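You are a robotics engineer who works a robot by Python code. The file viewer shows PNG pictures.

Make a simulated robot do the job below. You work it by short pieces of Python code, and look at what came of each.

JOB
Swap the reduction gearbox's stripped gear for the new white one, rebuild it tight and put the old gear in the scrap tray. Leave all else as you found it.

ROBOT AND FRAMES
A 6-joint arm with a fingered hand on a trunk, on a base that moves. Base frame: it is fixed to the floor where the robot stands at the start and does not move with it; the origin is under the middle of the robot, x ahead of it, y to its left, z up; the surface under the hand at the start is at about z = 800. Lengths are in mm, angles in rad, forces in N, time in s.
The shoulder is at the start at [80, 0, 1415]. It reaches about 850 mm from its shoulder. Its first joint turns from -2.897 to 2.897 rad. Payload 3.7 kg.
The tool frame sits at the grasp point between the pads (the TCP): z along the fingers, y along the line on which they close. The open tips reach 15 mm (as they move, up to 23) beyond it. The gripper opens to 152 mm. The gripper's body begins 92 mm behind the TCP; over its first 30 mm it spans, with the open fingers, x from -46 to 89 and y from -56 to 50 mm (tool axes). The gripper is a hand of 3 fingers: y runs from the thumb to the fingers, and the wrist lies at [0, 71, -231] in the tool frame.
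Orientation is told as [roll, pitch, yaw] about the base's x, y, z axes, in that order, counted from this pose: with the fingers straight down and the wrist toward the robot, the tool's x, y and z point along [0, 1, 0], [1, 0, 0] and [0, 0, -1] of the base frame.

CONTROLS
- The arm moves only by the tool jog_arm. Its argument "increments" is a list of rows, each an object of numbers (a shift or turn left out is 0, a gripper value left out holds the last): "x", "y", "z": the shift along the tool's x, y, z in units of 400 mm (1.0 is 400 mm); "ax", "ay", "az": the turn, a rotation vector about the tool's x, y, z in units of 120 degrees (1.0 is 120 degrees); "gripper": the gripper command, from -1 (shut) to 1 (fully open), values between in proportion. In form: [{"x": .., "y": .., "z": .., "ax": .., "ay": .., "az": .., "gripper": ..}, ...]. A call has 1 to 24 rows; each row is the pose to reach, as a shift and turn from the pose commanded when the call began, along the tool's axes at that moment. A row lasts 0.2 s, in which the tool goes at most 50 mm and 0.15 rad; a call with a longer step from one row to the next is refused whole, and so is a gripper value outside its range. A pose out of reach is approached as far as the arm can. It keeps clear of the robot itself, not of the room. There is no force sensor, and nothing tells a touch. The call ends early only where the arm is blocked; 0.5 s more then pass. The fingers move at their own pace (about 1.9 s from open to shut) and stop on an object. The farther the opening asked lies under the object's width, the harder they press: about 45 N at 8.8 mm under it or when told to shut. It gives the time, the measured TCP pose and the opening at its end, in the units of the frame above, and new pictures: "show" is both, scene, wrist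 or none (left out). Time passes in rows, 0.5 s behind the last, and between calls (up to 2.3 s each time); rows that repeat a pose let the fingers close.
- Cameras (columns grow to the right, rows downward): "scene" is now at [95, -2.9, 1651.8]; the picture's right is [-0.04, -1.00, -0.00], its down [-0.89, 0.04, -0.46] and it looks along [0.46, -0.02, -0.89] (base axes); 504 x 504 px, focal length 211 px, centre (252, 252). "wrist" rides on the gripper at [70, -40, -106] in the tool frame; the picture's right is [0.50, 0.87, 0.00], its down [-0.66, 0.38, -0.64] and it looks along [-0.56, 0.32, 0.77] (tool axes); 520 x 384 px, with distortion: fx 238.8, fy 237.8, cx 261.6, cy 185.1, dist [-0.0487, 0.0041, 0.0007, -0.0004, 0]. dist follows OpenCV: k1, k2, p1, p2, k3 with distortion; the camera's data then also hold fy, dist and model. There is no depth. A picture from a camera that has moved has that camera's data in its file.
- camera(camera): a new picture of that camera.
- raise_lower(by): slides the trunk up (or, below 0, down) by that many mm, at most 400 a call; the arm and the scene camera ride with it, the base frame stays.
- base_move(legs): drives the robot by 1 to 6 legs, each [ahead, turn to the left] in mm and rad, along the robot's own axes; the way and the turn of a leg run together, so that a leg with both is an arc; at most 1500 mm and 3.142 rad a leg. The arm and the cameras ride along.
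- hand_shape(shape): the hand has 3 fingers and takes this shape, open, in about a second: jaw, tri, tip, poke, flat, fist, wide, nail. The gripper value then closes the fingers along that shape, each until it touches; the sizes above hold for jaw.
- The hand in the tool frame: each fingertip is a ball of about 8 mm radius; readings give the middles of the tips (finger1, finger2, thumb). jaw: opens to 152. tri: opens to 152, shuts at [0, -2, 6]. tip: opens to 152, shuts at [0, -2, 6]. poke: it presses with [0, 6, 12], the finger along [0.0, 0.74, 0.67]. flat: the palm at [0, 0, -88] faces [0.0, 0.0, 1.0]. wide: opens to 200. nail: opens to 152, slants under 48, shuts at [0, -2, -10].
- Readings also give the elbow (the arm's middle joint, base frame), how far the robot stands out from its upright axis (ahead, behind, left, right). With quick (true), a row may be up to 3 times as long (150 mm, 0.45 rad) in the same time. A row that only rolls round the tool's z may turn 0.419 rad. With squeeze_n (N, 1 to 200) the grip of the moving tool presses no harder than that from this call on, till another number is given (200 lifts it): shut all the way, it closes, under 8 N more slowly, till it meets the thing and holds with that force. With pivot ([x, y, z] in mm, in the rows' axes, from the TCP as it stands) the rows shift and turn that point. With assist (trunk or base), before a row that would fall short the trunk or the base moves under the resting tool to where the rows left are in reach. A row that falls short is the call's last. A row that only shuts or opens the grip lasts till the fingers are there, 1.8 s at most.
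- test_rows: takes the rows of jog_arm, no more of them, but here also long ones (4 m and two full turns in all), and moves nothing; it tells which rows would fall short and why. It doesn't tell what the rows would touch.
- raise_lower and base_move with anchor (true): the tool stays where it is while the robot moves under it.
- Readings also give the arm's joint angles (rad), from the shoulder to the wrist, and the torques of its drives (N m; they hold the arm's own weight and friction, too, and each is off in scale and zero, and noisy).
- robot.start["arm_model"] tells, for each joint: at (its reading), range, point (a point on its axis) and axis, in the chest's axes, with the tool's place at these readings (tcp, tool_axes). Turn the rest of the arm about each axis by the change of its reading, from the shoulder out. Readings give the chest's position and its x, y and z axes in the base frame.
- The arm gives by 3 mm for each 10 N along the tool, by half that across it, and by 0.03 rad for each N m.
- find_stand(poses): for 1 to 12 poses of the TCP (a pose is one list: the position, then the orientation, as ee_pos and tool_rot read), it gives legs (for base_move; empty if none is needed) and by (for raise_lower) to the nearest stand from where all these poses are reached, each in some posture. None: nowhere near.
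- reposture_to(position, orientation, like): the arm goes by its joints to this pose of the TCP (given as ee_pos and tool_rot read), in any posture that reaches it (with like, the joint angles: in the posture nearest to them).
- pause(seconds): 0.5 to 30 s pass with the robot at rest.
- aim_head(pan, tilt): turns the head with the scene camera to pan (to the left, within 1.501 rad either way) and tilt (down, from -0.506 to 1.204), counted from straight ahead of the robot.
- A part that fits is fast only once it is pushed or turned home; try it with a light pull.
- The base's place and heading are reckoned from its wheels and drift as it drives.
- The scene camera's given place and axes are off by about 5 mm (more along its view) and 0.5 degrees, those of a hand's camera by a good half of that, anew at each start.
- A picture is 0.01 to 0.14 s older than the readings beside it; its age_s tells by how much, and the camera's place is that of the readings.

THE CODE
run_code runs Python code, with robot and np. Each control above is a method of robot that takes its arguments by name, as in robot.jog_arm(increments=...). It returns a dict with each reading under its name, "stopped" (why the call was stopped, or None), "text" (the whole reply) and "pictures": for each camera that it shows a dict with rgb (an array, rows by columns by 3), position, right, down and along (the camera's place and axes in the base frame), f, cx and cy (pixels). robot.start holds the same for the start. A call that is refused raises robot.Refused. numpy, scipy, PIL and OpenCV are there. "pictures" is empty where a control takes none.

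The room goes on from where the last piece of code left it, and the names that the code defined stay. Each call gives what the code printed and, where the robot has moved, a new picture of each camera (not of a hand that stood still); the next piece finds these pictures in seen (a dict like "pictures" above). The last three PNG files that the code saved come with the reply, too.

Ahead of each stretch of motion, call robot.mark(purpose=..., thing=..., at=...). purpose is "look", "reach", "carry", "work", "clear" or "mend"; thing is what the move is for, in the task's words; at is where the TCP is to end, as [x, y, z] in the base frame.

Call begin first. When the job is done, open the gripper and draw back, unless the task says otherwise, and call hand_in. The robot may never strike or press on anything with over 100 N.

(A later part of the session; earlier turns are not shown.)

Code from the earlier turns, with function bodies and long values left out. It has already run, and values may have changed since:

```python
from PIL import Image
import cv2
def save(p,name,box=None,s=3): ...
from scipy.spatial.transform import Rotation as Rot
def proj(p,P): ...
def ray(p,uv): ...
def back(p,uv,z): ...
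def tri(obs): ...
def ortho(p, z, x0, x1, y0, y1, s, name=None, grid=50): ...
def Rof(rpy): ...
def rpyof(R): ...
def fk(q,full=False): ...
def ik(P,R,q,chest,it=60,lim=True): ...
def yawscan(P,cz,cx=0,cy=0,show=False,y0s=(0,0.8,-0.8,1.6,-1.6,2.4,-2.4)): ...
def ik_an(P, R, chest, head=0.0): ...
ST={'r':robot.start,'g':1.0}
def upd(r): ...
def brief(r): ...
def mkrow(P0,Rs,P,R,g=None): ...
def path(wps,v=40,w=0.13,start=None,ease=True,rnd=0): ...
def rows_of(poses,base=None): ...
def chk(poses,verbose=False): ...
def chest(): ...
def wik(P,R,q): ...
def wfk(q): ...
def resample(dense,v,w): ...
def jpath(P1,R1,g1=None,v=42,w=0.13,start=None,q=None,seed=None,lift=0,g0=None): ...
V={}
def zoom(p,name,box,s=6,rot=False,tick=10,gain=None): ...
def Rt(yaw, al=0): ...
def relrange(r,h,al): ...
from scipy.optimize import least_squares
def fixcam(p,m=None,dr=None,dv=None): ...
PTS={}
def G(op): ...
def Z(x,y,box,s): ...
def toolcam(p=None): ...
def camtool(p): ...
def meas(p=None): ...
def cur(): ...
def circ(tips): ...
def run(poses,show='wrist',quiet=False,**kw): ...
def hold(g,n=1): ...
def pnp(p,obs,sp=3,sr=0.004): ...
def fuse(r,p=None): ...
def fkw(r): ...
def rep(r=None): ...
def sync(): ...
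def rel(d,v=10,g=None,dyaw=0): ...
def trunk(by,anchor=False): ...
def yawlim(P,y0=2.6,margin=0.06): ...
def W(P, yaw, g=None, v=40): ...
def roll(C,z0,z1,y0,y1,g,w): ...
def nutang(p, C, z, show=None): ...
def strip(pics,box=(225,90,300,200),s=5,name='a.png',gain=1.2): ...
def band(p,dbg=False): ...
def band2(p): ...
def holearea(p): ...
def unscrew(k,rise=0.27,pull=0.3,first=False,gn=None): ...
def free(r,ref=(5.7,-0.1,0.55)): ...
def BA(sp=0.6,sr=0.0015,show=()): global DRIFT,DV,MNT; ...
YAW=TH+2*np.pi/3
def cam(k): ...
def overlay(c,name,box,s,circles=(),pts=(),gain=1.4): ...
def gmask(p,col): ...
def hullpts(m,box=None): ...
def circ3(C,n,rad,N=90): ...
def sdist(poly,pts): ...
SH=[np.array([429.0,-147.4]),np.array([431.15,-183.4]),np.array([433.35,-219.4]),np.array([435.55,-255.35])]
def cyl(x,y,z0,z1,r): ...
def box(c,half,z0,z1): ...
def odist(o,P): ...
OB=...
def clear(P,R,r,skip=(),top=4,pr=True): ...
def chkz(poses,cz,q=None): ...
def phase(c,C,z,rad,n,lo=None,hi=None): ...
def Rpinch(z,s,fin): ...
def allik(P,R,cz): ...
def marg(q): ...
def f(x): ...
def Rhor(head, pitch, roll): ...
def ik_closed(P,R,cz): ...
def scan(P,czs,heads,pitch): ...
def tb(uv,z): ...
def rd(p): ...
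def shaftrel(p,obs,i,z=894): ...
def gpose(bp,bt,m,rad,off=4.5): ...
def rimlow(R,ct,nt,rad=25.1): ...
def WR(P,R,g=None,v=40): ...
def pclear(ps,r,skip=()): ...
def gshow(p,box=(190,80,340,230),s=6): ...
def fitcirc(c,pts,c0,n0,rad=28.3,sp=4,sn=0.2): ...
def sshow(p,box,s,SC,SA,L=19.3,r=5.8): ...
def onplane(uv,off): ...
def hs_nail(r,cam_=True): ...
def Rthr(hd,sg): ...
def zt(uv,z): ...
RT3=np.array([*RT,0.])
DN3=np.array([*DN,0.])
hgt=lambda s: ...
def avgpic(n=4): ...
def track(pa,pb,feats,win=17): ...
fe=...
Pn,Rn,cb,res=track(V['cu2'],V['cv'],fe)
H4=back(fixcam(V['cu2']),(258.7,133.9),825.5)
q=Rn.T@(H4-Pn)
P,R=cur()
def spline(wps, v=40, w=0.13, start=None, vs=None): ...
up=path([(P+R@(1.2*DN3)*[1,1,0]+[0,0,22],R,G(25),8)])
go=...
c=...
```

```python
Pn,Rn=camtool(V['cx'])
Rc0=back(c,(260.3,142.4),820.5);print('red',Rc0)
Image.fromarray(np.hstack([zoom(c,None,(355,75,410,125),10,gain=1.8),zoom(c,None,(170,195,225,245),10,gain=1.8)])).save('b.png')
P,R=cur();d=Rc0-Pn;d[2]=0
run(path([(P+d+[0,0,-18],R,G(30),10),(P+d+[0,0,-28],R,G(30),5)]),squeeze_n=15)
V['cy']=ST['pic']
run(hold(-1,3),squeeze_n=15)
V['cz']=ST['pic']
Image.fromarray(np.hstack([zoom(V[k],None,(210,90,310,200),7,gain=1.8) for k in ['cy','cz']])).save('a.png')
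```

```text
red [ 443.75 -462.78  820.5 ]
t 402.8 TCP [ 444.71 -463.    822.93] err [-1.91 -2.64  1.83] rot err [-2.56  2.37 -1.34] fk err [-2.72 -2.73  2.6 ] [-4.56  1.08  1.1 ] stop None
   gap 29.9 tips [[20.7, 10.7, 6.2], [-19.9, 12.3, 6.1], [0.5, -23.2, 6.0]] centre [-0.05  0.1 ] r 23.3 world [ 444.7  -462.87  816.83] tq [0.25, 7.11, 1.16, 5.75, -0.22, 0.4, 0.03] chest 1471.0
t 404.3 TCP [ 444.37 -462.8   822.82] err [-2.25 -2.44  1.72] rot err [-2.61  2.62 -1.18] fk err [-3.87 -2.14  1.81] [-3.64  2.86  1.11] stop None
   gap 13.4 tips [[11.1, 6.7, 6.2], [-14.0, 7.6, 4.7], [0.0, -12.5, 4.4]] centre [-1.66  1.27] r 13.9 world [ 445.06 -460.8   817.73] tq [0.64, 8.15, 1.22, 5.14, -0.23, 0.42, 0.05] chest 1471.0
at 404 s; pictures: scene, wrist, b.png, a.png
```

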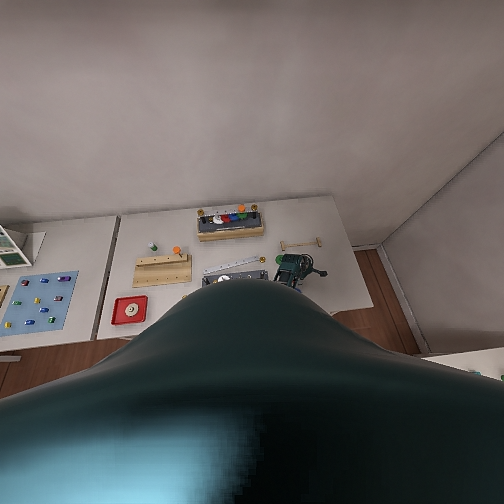

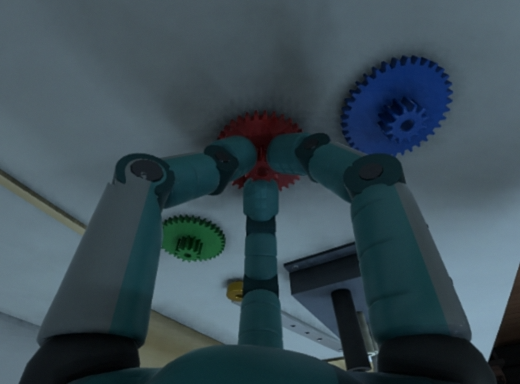

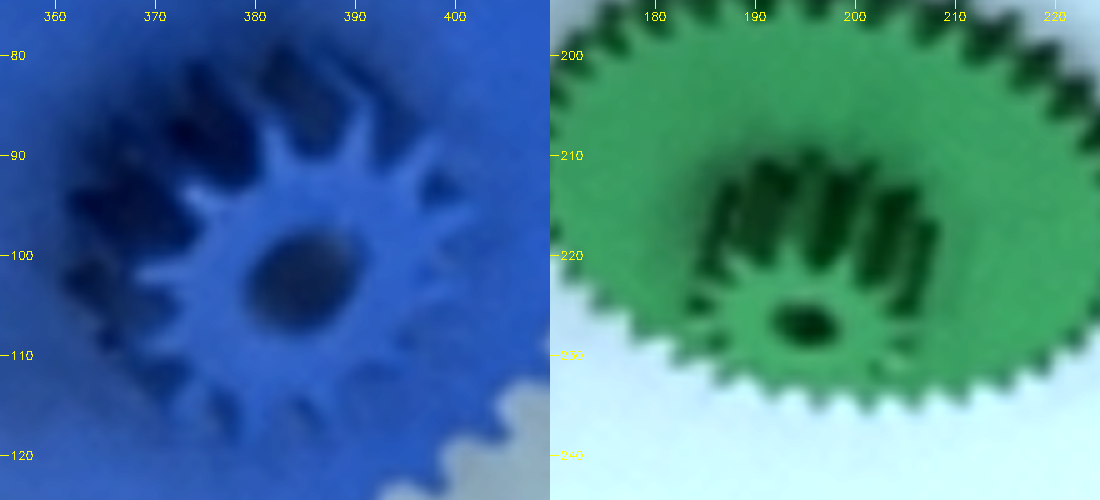

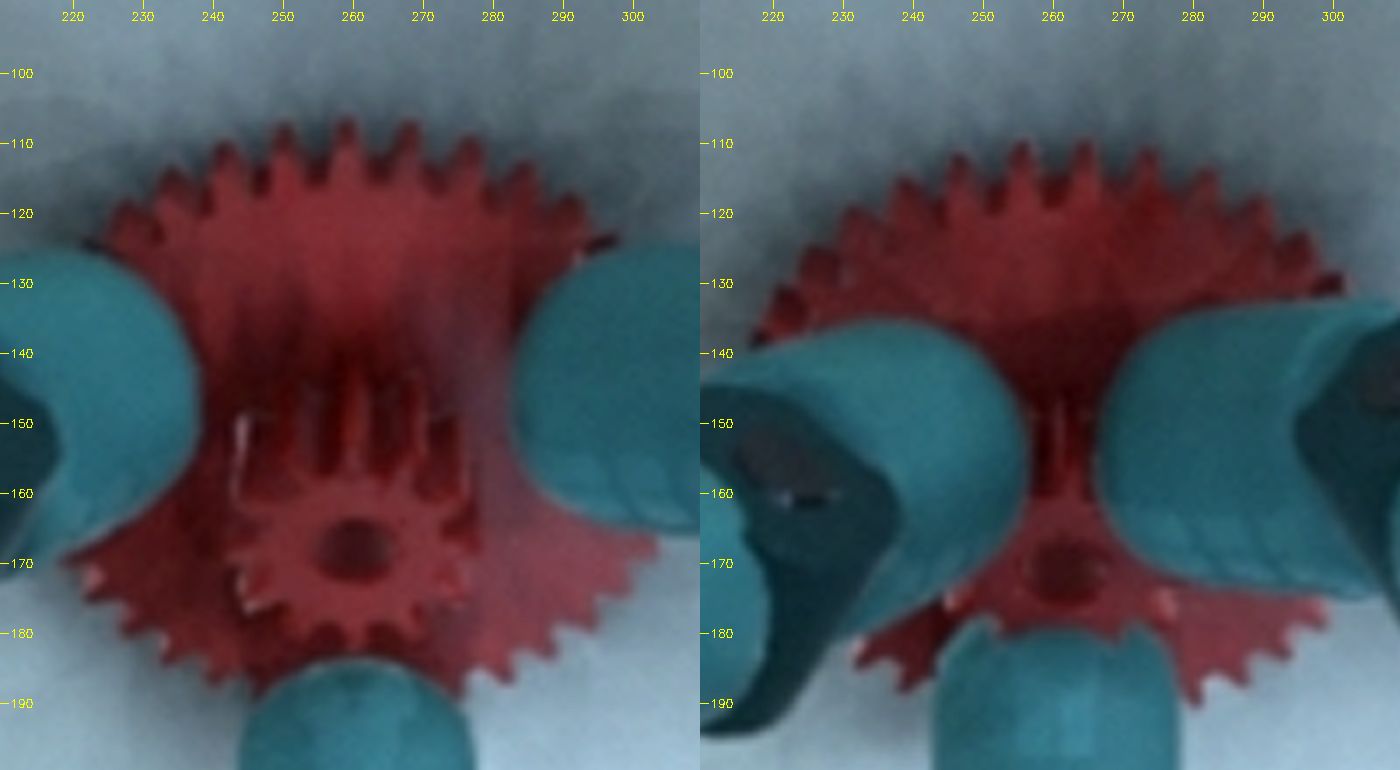

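```python
c=fixcam(V['cx']);Bl=back(c,(384.7,102.8),820.5);Gr=back(c,(195,227),820.5);print('blue',Bl,'green',Gr)
OB['green']=('c',Gr[0],Gr[1],800,821,28.3);OB['blue']=('c',Bl[0],Bl[1],800,821,28.3);OB.pop('red')
robot.mark(purpose='carry',thing='red gear back on shaft 2',at=[float(SH[1][0]),float(SH[1][1]),866])
P,R=cur();BIAS=np.array([-2.5,-2.0,1.0])
def gclear(ps,skip=()):
    t=np.linspace(0,6.28,24);rg=np.vstack([np.c_[rr*np.cos(t),rr*np.sin(t),np.full(24,-22.5)] for rr in (28.3,20,12,4)])
    return [min((round(float(odist(o,P_+BIAS+rg).min())),n) for n,o in OB.items() if n not in skip) for P_,R_,g_ in ps]
tgt=np.array([*SH[1],0.])-R@(0.6*RT3+1.6*DN3)*[1,1,0]
go=spline([(P+[0,0,20],R,-1,16),W([443,-440,895],YAW,-1,40),W([440,-365,936],YAW,-1,45),W([434,-240,936],YAW,-1,42),W([tgt[0],tgt[1]-8,930],YAW,-1,18),W([tgt[0],tgt[1],921.5],YAW,-1,7)],vs=[9,20,40,45,42,18,7])
print(len(go),chk(go),gclear(go))
if not chk(go)[0]:
    run(go,squeeze_n=15)
    V['da']=avgpic();c=fixcam(V['da'])
    overlay(c,'a.png',(190,50,340,230),6,pts=[[*SH[i],894] for i in range(3)]+[PTS['studL']],circles=[(*SH[3],863.3,6.5),(*SH[2],853.5,6.5),(*SH[1],843.5,6.5)],gain=1.6)
```

```text
blue [ 368.2  -454.35  820.5 ] green [ 531.79 -413.88  820.5 ]
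12 ([], np.float64(0.14), array([-0.42,  0.04,  0.  ,  1.74, -0.68, -1.62, -1.83])) [(10, 'table'), (21, 'blue'), (37, 'blue'), (63, 'blue'), (57, 'postR'), (25, 'studR'), (14, 'studR'), (14, 'studR'), (20, 'sh3'), (17, 'sh2'), (12, 'sh2'), (5, 'sh2')]
t 407.2 TCP [ 432.18 -185.12  921.18] err [-1.29 -2.02  0.68] rot err [-4.1   1.45 -0.1 ] fk err [-1.51 -1.69  0.99] [-5.8   0.6   0.83] stop None
   gap 12.9 tips [[11.4, 5.6, 4.9], [-13.3, 8.6, 4.9], [0.1, -11.3, 4.7]] centre [-1.56  2.04] r 13.4 world [ 432.37 -182.54  916.35] tq [0.7, 5.67, 0.96, 5.0, -0.43, 0.23, 0.07] chest 1471.0
at 407 s; pictures: scene, wrist, a.png
```

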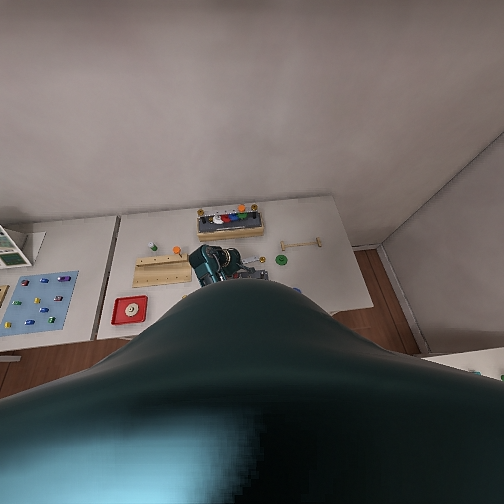

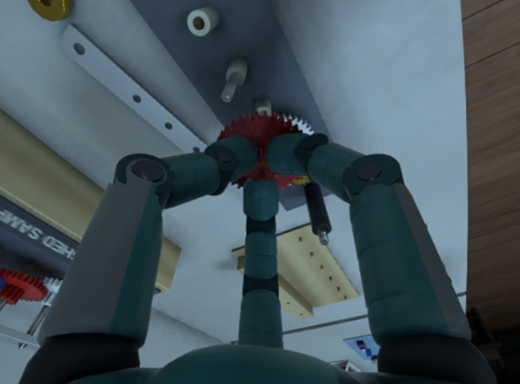

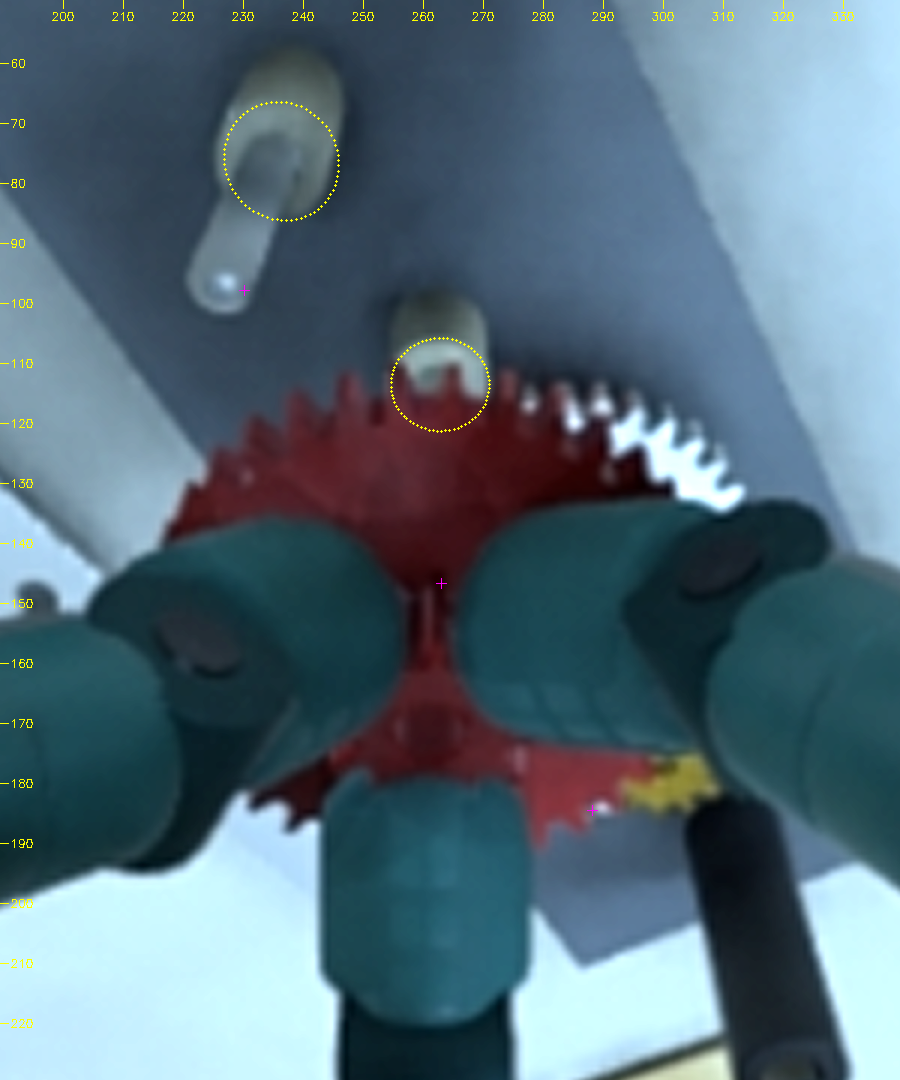

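```python
Pn,Rn=camtool(V['da']);q=Rn.T@(np.array([*SH[1],894])-Pn);print('shaft',q,rd(q))
print('cy bore',rd(tb((260.3,168.3),2.4)),'now',rd(tb((261.5,171.3),2.4)),'tooth',rd(tb((259,106.3),22.4)),rd(tb((261,110.3),22.4)))
P,R=cur();d=R@(0.9*RT3-0.7*DN3);d[2]=0
run(path([(P+d+[0,0,-3],R,-1,3),(P+d+[0,0,-11],R,-1,2.2)]),squeeze_n=15)
V['db']=ST['pic'];c=fixcam(V['db'])
overlay(c,'a.png',(190,50,340,230),6,pts=[[*SH[i],894] for i in range(3)]+[PTS['studL']],circles=[(*SH[3],863.3,6.5),(*SH[2],853.5,6.5),(*SH[1],843.5,6.5)],gain=1.6)
```

```text
shaft [-0.01  1.99 27.18] [1.72 1.01]
cy bore [ 0.14 -0.27] now [0.79 1.78] tooth [ -0.48 -27.22] [  0.58 -24.95]
t 408.9 TCP [ 430.74 -185.45  910.01] err [-1.62 -2.13  0.51] rot err [-3.21  1.82 -1.01] fk err [-2.42 -2.32  0.63] [-3.92  3.42  0.49] stop None
   gap 12.8 tips [[11.4, 5.6, 4.9], [-13.3, 8.6, 4.9], [0.1, -11.3, 4.7]] centre [-1.56  2.04] r 13.4 world [ 430.92 -182.87  905.18] tq [0.64, 6.18, 1.23, 5.52, -0.47, 0.08, 0.09] chest 1471.0
at 409 s; pictures: scene, wrist, a.png
```

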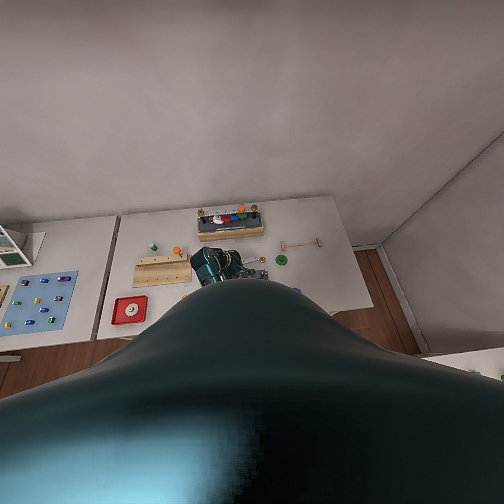

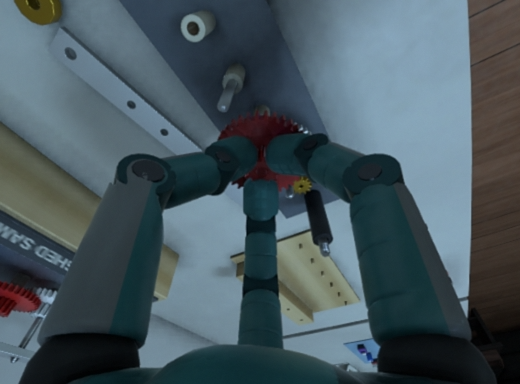

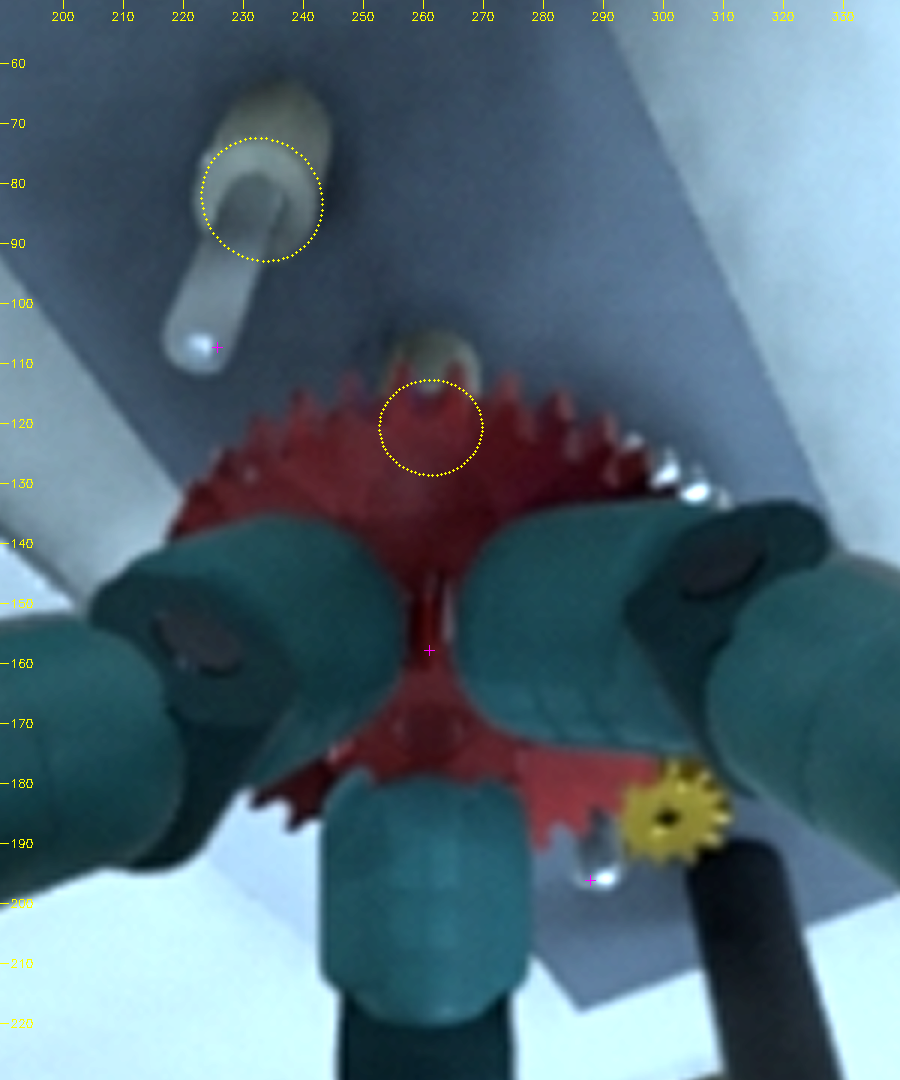

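```python
P,R=cur()
run(path([(P+[0.2,0,-32],R,-1,11),(P+[0.2,0,-45],R,-1,3.5)]),squeeze_n=15)
V['dc']=ST['pic'];c=fixcam(V['dc'])
for k in ['ar','as','at','au','av','aw']: print(k,camtool(V[k])[0])
zoom(c,'a.png',(190,70,340,240),6,gain=1.8)
```

```text
t 410.8 TCP [ 431.33 -185.72  866.33] err [-1.22 -2.4   1.83] rot err [-4.26  0.64 -0.78] fk err [-2.31 -2.27  1.61] [-3.55  1.96 -0.58] stop None
   gap 12.8 tips [[11.4, 5.6, 4.9], [-13.3, 8.6, 4.9], [0.1, -11.3, 4.7]] centre [-1.56  2.04] r 13.4 world [ 431.52 -183.15  861.5 ] tq [0.17, 5.03, 1.19, 4.41, -0.29, 0.11, 0.09] chest 1470.4
ar [ 431.79 -182.74  865.95]
as [ 431.63 -182.96  866.06]
at [ 430.86 -182.98  874.66]
au [ 431.85 -183.7   933.65]
av [ 444.23 -461.33  823.31]
aw [ 444.11 -462.18  823.9 ]
at 411 s; pictures: scene, wrist, a.png
```

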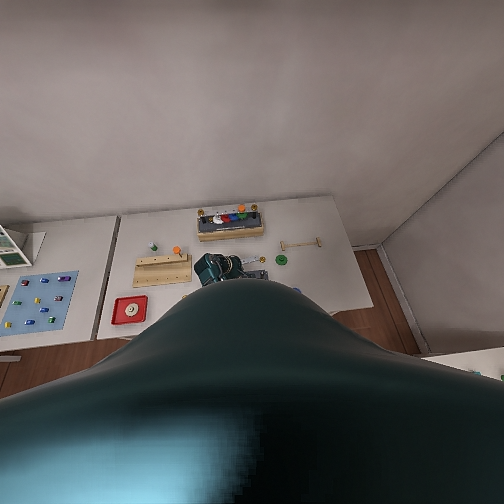

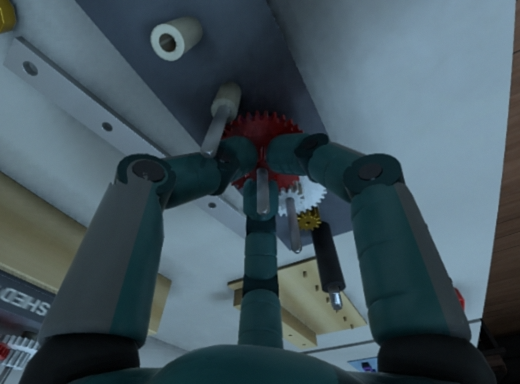

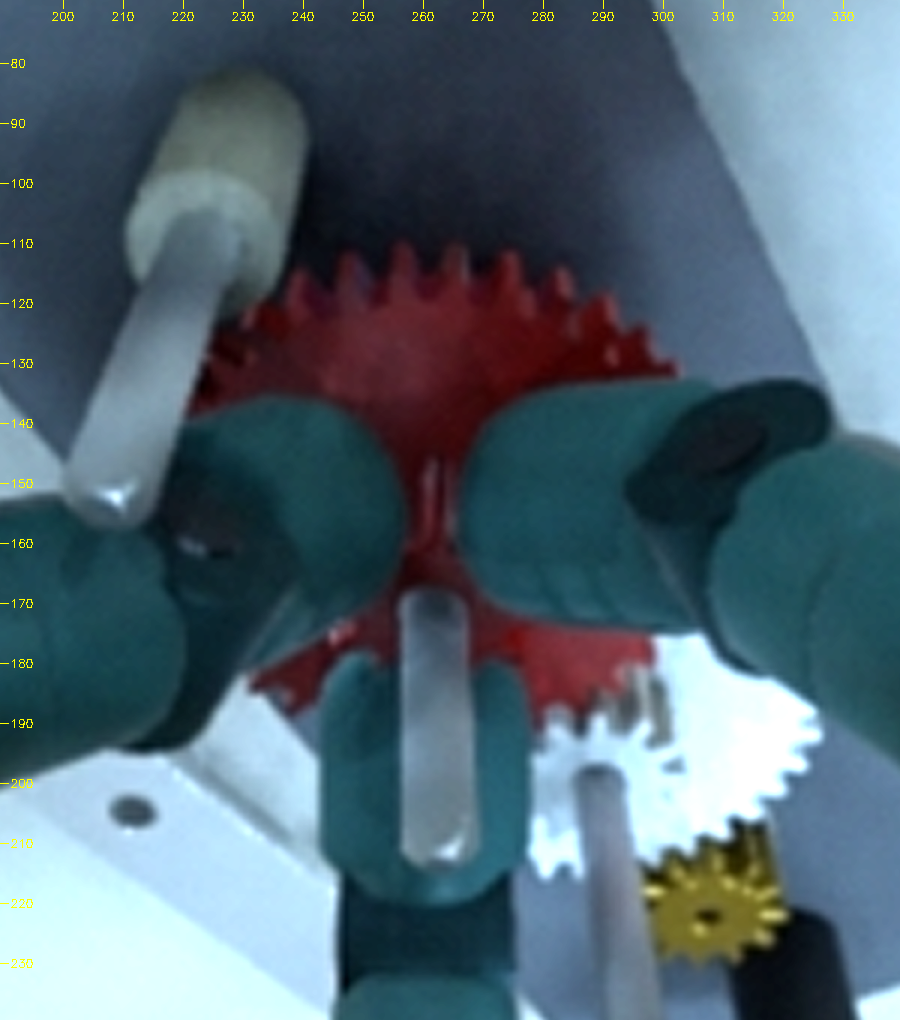

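```python
OB['red']=('c',*SH[1],843,850,28.3);OB['redp']=('c',*SH[1],850,864,10.5)
robot.mark(purpose='clear',thing='red gear',at=[431,-185,925])
P,R=cur()
run([(P+[0,0,1],R,G(27))]*2+[(P+[0,0.5,6],R,G(27)),(P+[0,1,18],R,G(27))],squeeze_n=15,quiet=True,show='none')
robot.mark(purpose='reach',thing='blue gear',at=[float(Bl[0]),float(Bl[1]),822.5])
go=spline([(P+[0,1,50],R,G(27),22),W([420,-215,932],YAW,G(28),35),W([385,-345,925],YAW,G(30),48),W([369,-440,880],YAW,G(30),40),W([Bl[0],Bl[1],848],YAW,G(30),16)])
print(len(go),chk(go),pclear(go,23,('redp',)))
if not chk(go)[0] and pclear(go,23,('redp',))[1][0]>3:
    run(go,squeeze_n=15)
    V['dd']=ST['pic'];c=fixcam(V['dd'])
    overlay(c,'a.png',(200,80,320,190),8,circles=[(Bl[0],Bl[1],807,28.3),(Bl[0],Bl[1],820.5,3.3)],gain=1.6)
```

```text
10 ([], np.float64(0.18), array([ 0.56, -0.09,  0.  ,  1.6 , -0.33, -0.89, -2.59])) (0, (6.8, 'sh3', 'th0.0.0'))
t 415.4 TCP [ 368.52 -453.85  849.86] err [-2.19 -1.5   2.86] rot err [-1.7   2.4  -0.07] fk err [-3.35 -1.23  2.05] [-0.68  3.94  1.14] stop None
   gap 29.2 tips [[20.0, 12.3, 5.8], [-20.0, 12.5, 5.4], [-0.4, -22.9, 5.6]] centre [-0.06  0.41] r 23.3 world [ 368.35 -453.45  844.26] tq [0.04, 4.59, 0.98, 5.92, -0.24, 0.61, 0.1] chest 1470.4
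at 415 s; pictures: scene, wrist, a.png
```

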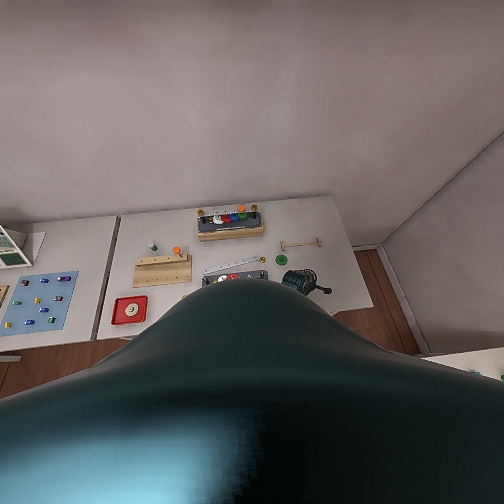

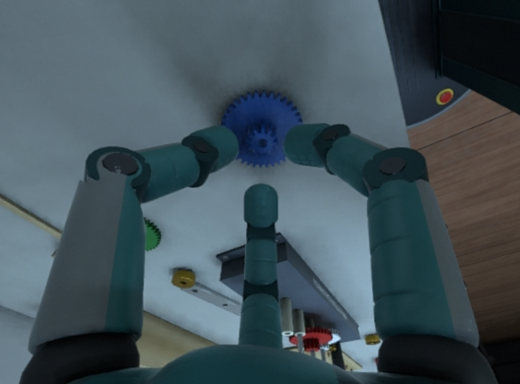

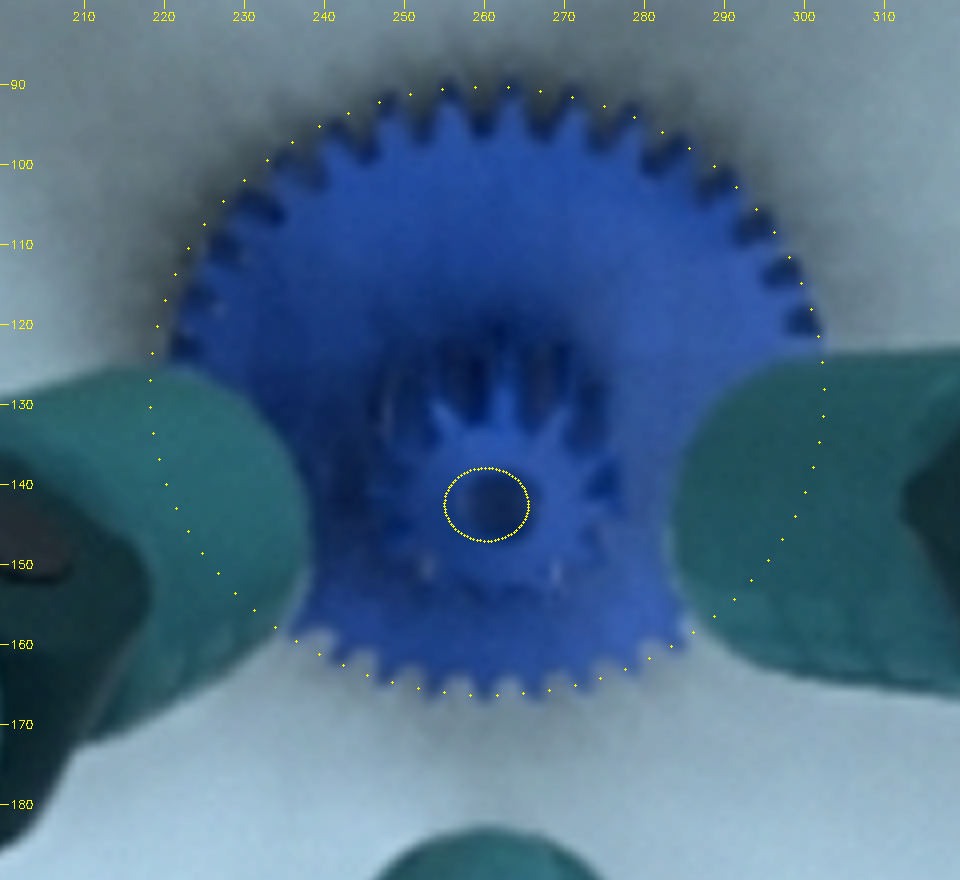

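```python
Pn,Rn=camtool(V['dd']);B0=back(c,(261.3,142.5),820.5);P,R=cur();d=B0-Pn;d[2]=0;print(d)
run(path([(P+d+[0,0,-17],R,G(30),10),(P+d+[0,0,-26.6],R,G(30),5)]),squeeze_n=15)
V['de']=ST['pic']
run(hold(-1,3),squeeze_n=15)
V['df']=ST['pic']
Image.fromarray(np.hstack([zoom(V[k],None,(210,90,310,200),7,gain=1.8) for k in ['de','df']])).save('a.png')
c=fixcam(V['db']);print('t3',back(c,(222.6,107),893.3),'t1',back(c,(289.7,195.6),893.3))
c=fixcam(V['dc']);print('t3',back(c,(208.6,152.2),893.3),'t2',back(c,(263.8,211),893.3))
c=fixcam(V['da']);print('t3',back(c,(227,96.6),893.3))
```

```text
[-0.9  -0.34  0.  ]
t 416.5 TCP [ 366.89 -454.4   822.43] err [-2.91 -1.71  2.03] rot err [-2.69  2.4  -1.07] fk err [-2.95 -2.72  2.63] [-4.94  2.18 -1.09] stop None
   gap 29.2 tips [[20.0, 12.3, 5.8], [-20.0, 12.5, 5.4], [-0.4, -22.9, 5.6]] centre [-0.06  0.41] r 23.3 world [ 366.72 -454.01  816.83] tq [0.43, 4.64, 1.06, 5.49, -0.26, 0.57, 0.13] chest 1470.9
t 418.1 TCP [ 366.79 -454.33  822.55] err [-3.01 -1.64  2.15] rot err [-3.04  2.25 -0.91] fk err [-2.29 -2.37  2.95] [-5.49  1.34  0.91] stop None
   gap 12.0 tips [[10.7, 7.5, 6.1], [-11.7, 6.5, 5.7], [-0.1, -13.0, 5.2]] centre [-0.19  0.14] r 13.1 world [ 366.88 -454.09  816.89] tq [0.44, 4.87, 1.13, 5.59, -0.14, 0.52, 0.1] chest 1470.9
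t3 [ 434.88 -220.14  893.3 ] t1 [ 427.85 -146.72  893.3 ]
t3 [ 435.07 -220.32  893.3 ] t2 [ 430.73 -182.58  893.3 ]
t3 [ 434.74 -220.59  893.3 ]
at 418 s; pictures: scene, wrist, a.png
```

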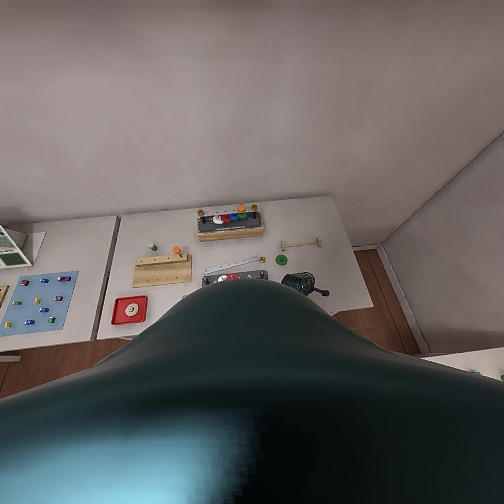

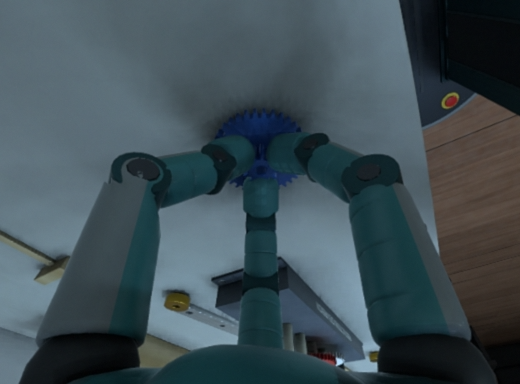

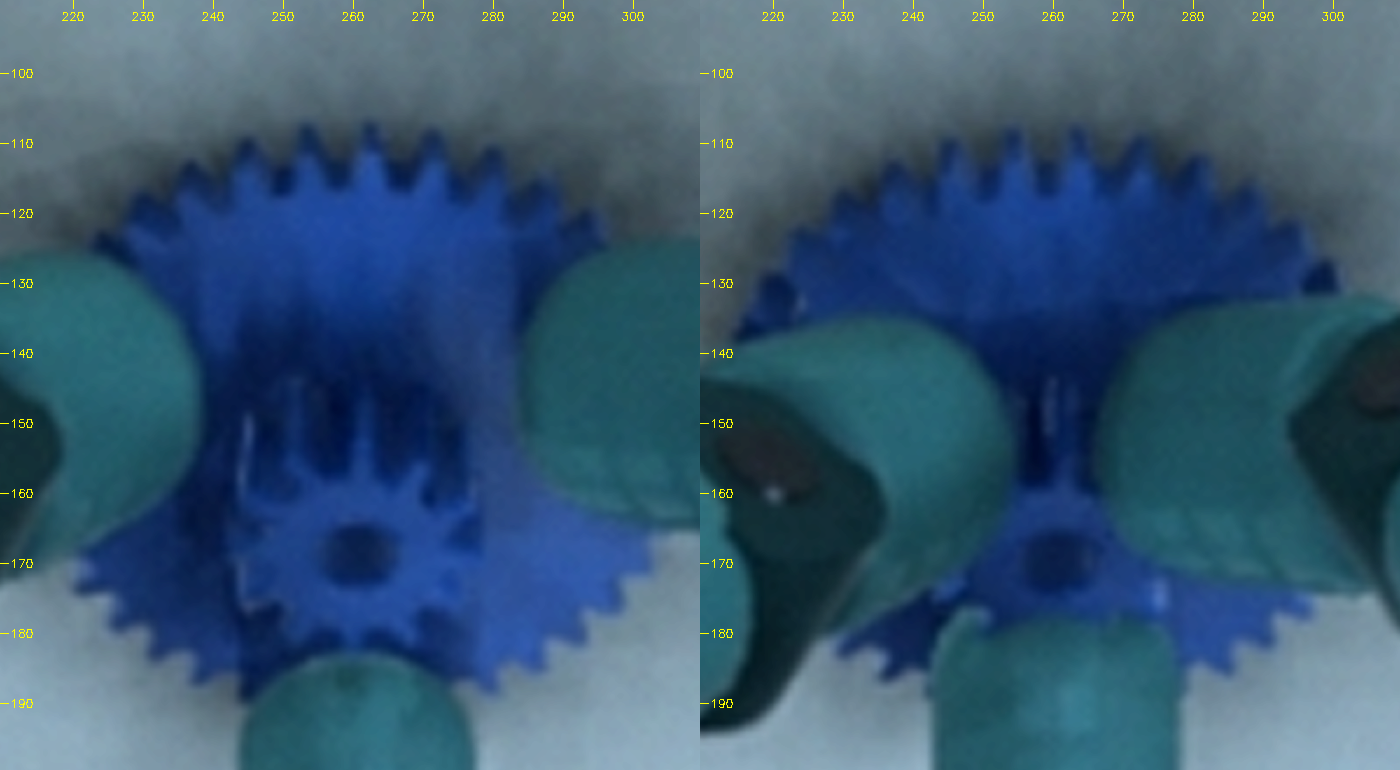

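```python
OB.pop('blue');T3=np.array([434.8,-220.4])
robot.mark(purpose='carry',thing='blue gear back on shaft 3',at=[float(SH[2][0]),float(SH[2][1]),876])
P,R=cur();BIAS=np.array([-1.6,-2.0,0.8])
tgt=np.array([*T3,0.])-R@(0.25*RT3+0.5*DN3)*[1,1,0]
go=spline([(P+[0,0,20],R,-1,16),W([372,-432,885],YAW,-1,40),W([395,-345,934],YAW,-1,45),W([424,-262,935],YAW,-1,35),W([tgt[0]-1,tgt[1]-6,929],YAW,-1,16),W([tgt[0],tgt[1],921],YAW,-1,7)],vs=[9,20,40,45,35,16,7])
print(len(go),chk(go),gclear(go))
if not chk(go)[0]:
    run(go,squeeze_n=15)
    V['dg']=avgpic();c=fixcam(V['dg'])
    overlay(c,'a.png',(190,50,340,240),6,pts=[[430.7,-182.8,894],[427.9,-146.7,894],[*T3,894],PTS['studL']],circles=[(*SH[3],863.3,6.5),(*SH[2],853.5,6.5),(*SH[2],825.5,6.5)],gain=1.6)
    Pn,Rn=camtool(V['dg']);q=Rn.T@(np.array([*T3,894])-Pn);print('shaft',q,rd(q))
```

```text
11 ([], np.float64(0.16), array([-0.31,  0.01,  0.  ,  1.77, -0.66, -1.55, -1.92])) [(9, 'table'), (28, 'table'), (52, 'table'), (78, 'table'), (56, 'postR'), (28, 'studR'), (13, 'studR'), (17, 'studR'), (17, 'sh3'), (12, 'sh3'), (4, 'sh3')]
t 420.8 TCP [ 434.6  -221.75  920.35] err [-1.8  -2.79  0.15] rot err [-4.14  2.25 -0.74] fk err [-1.52 -2.56  0.43] [-5.64  1.44 -0.54] stop None
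   gap 12.7 tips [[11.7, 6.7, 6.7], [-11.7, 6.5, 5.7], [-0.1, -13.0, 5.2]] centre [0.05 0.29] r 13.3 world [ 434.4  -221.53  914.48] tq [0.52, 5.64, 0.82, 5.5, -0.37, 0.17, 0.03] chest 1470.9
shaft [-0.86  0.99 26.35] [0.43 1.24]
at 421 s; pictures: scene, wrist, a.png
```

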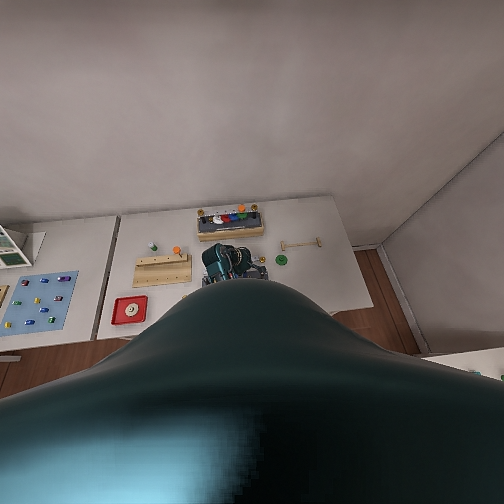

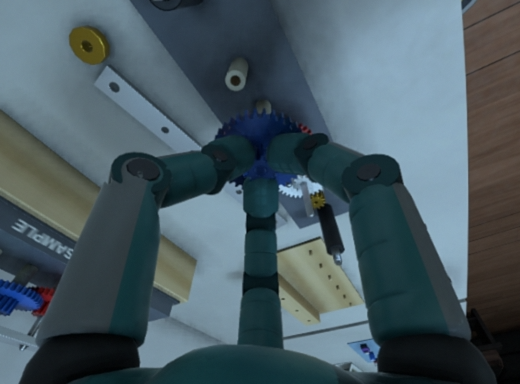

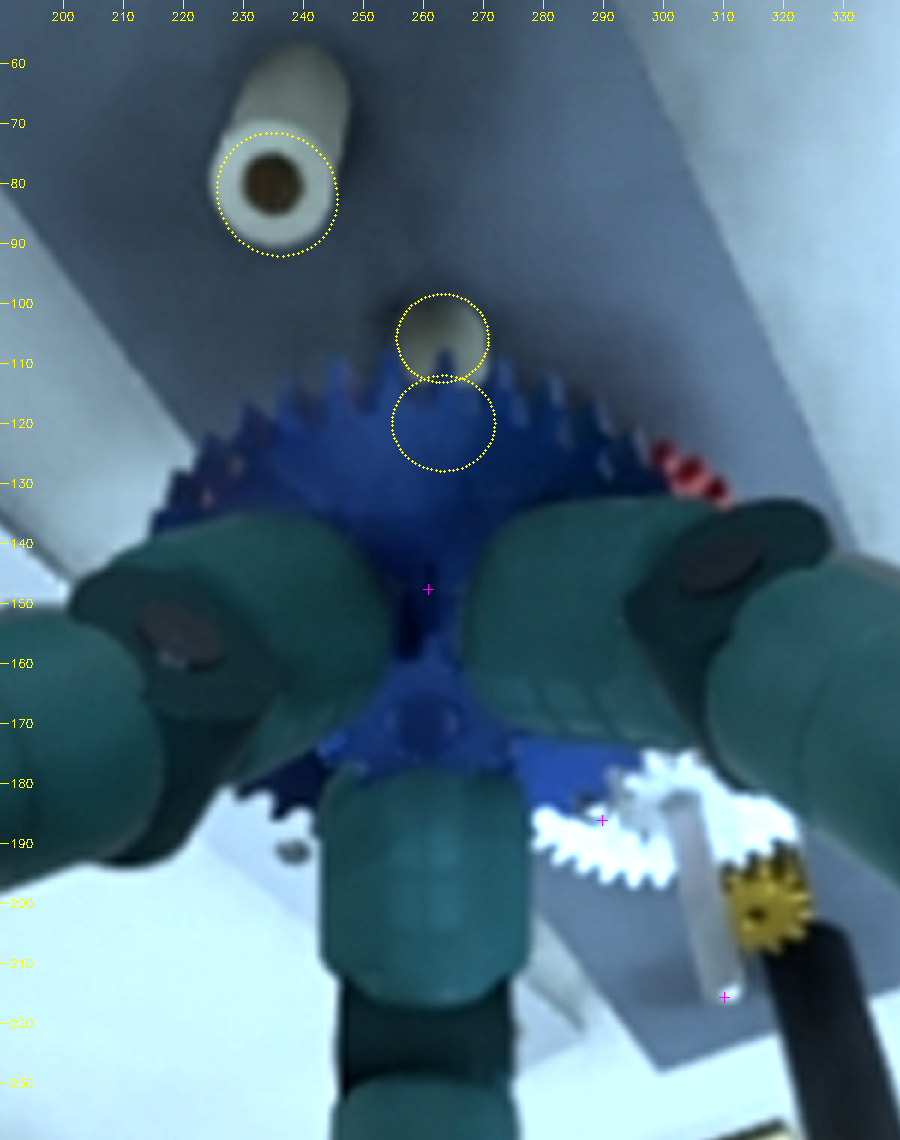

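```python
P,R=cur()
run(path([(P+[0,0,-10.5],R,-1,2.7)]),squeeze_n=15)
V['dh']=ST['pic'];c=fixcam(V['dh'])
overlay(c,'a.png',(190,50,340,240),6,pts=[[430.7,-182.8,894],[427.9,-146.7,894],[*T3,894],PTS['studL']],circles=[(*SH[3],863.3,6.5)],gain=1.6)
```

```text
t 422.1 TCP [ 435.4  -220.53  910.85] err [-1.   -1.57  1.15] rot err [-3.12  2.43 -0.67] fk err [-2.15 -2.11  1.42] [-3.57  3.75 -0.53] stop None
   gap 13.0 tips [[11.7, 6.7, 6.7], [-11.7, 6.5, 5.7], [-0.1, -13.0, 5.2]] centre [0.05 0.29] r 13.3 world [ 435.2  -220.3   904.98] tq [0.28, 5.71, 1.15, 5.55, -0.47, 0.2, 0.12] chest 1470.9
at 422 s; pictures: scene, wrist, a.png
```

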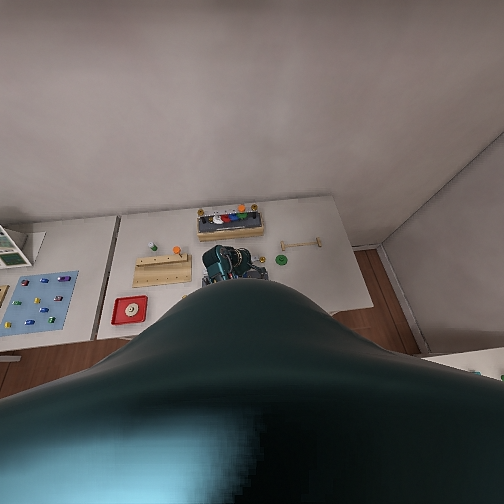

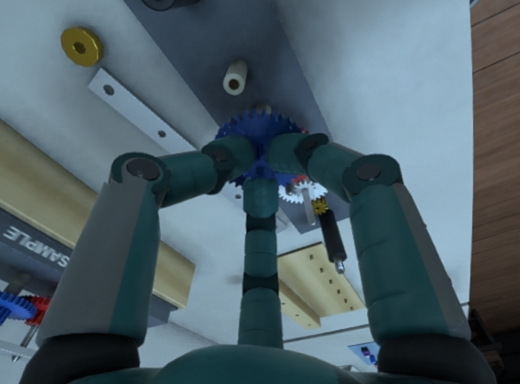

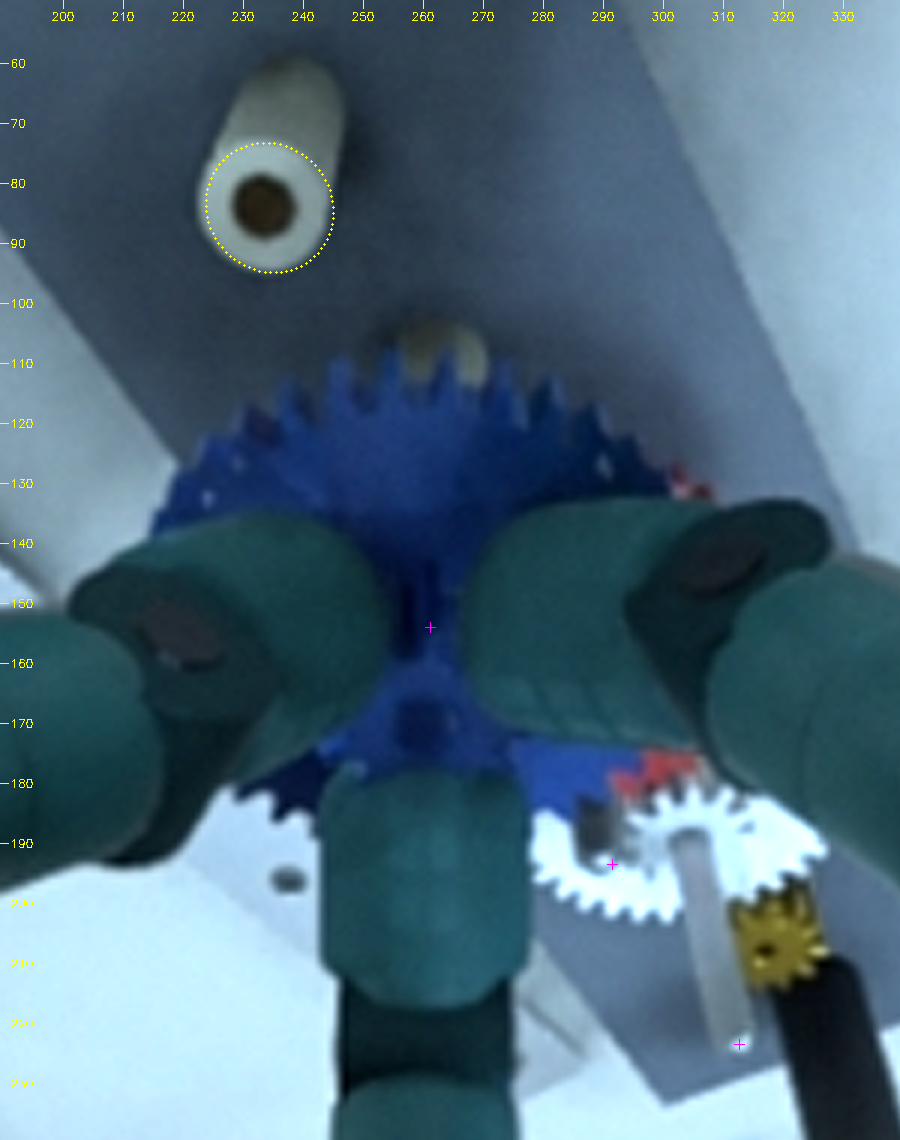

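```python
P,R=cur()
run(path([(P+[-1.5,1.2,-20],R,-1,7),(P+[-1.5,1.2,-35.3],R,-1,3.2)]),squeeze_n=15)
V['di']=avgpic();c=fixcam(V['di'])
for k in ['ak','al','am','an','ao']: print(k,camtool(V[k])[0])
overlay(c,'a.png',(190,70,340,260),6,pts=[[*SH[i],894] for i in range(3)],circles=[(*SH[3],863.3,6.5)],gain=1.6)
```

```text
t 424.2 TCP [ 433.59 -219.76  874.88] err [-1.31 -2.01  0.48] rot err [-3.12  2.68 -1.56] fk err [-1.82 -2.29  1.75] [-4.68  0.55 -0.55] stop None
   gap 13.4 tips [[11.4, 5.9, 5.1], [-11.7, 6.5, 5.7], [-0.1, -13.0, 5.2]] centre [-0.31  0.08] r 13.1 world [ 433.81 -219.52  869.55] tq [0.42, 5.99, 1.01, 5.55, -0.5, 0.14, 0.03] chest 1470.9
ak [ 433.37 -218.9   876.94]
al [ 435.24 -219.13  875.74]
am [ 434.34 -219.39  883.65]
an [ 434.96 -220.04  933.59]
ao [ 368.2  -455.47  822.45]
at 424 s; pictures: scene, wrist, a.png
```

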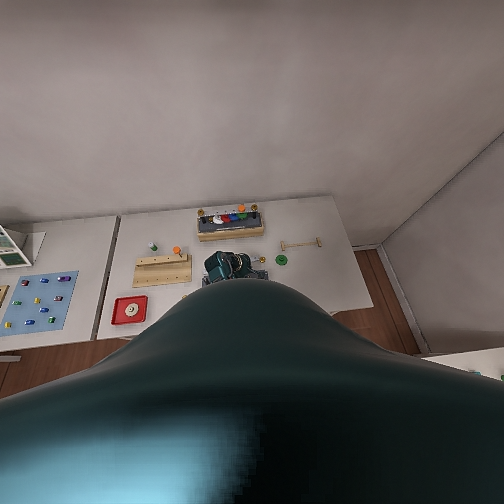

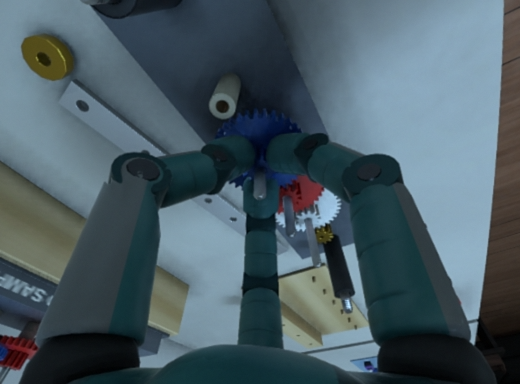

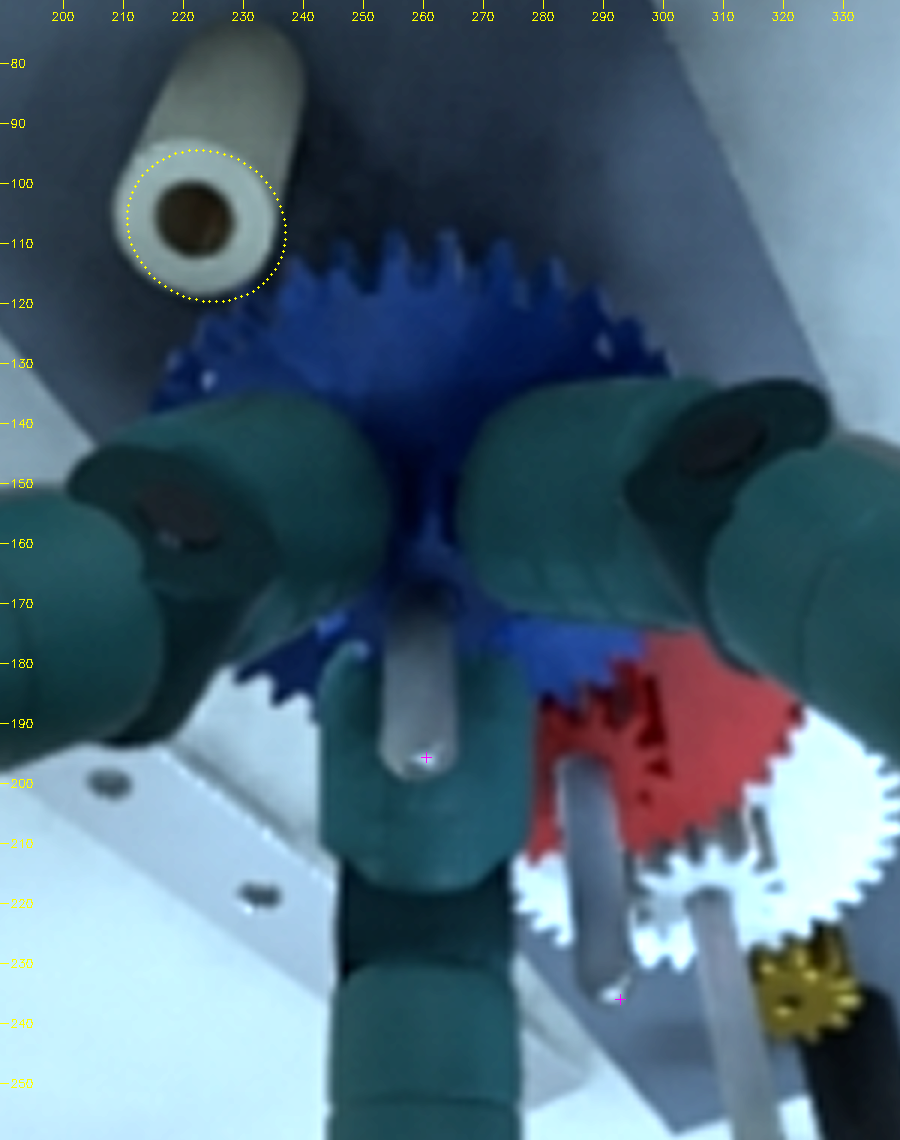

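```python
run(rel([0,0,-1.5],v=2),squeeze_n=15)
V['dj']=avgpic()
Image.fromarray(np.hstack([zoom(V[k],None,(195,70,345,260),5,gain=1.7) for k in ['al','dj']])).save('a.png')
```

```text
t 424.9 TCP [ 432.47 -220.7   875.09] err [-2.43 -2.94  2.19] rot err [-2.35  0.76 -1.8 ] fk err [-1.9  -3.19  2.07] [-3.65  2.26  0.18] stop None
   gap 13.4 tips [[11.4, 5.9, 5.1], [-11.7, 6.5, 5.7], [-0.1, -13.0, 5.2]] centre [-0.31  0.08] r 13.1 world [ 432.7  -220.45  869.76] tq [0.75, 4.66, 1.41, 4.84, -0.42, 0.09, 0.02] chest 1470.9
at 425 s; pictures: scene, wrist, a.png
```

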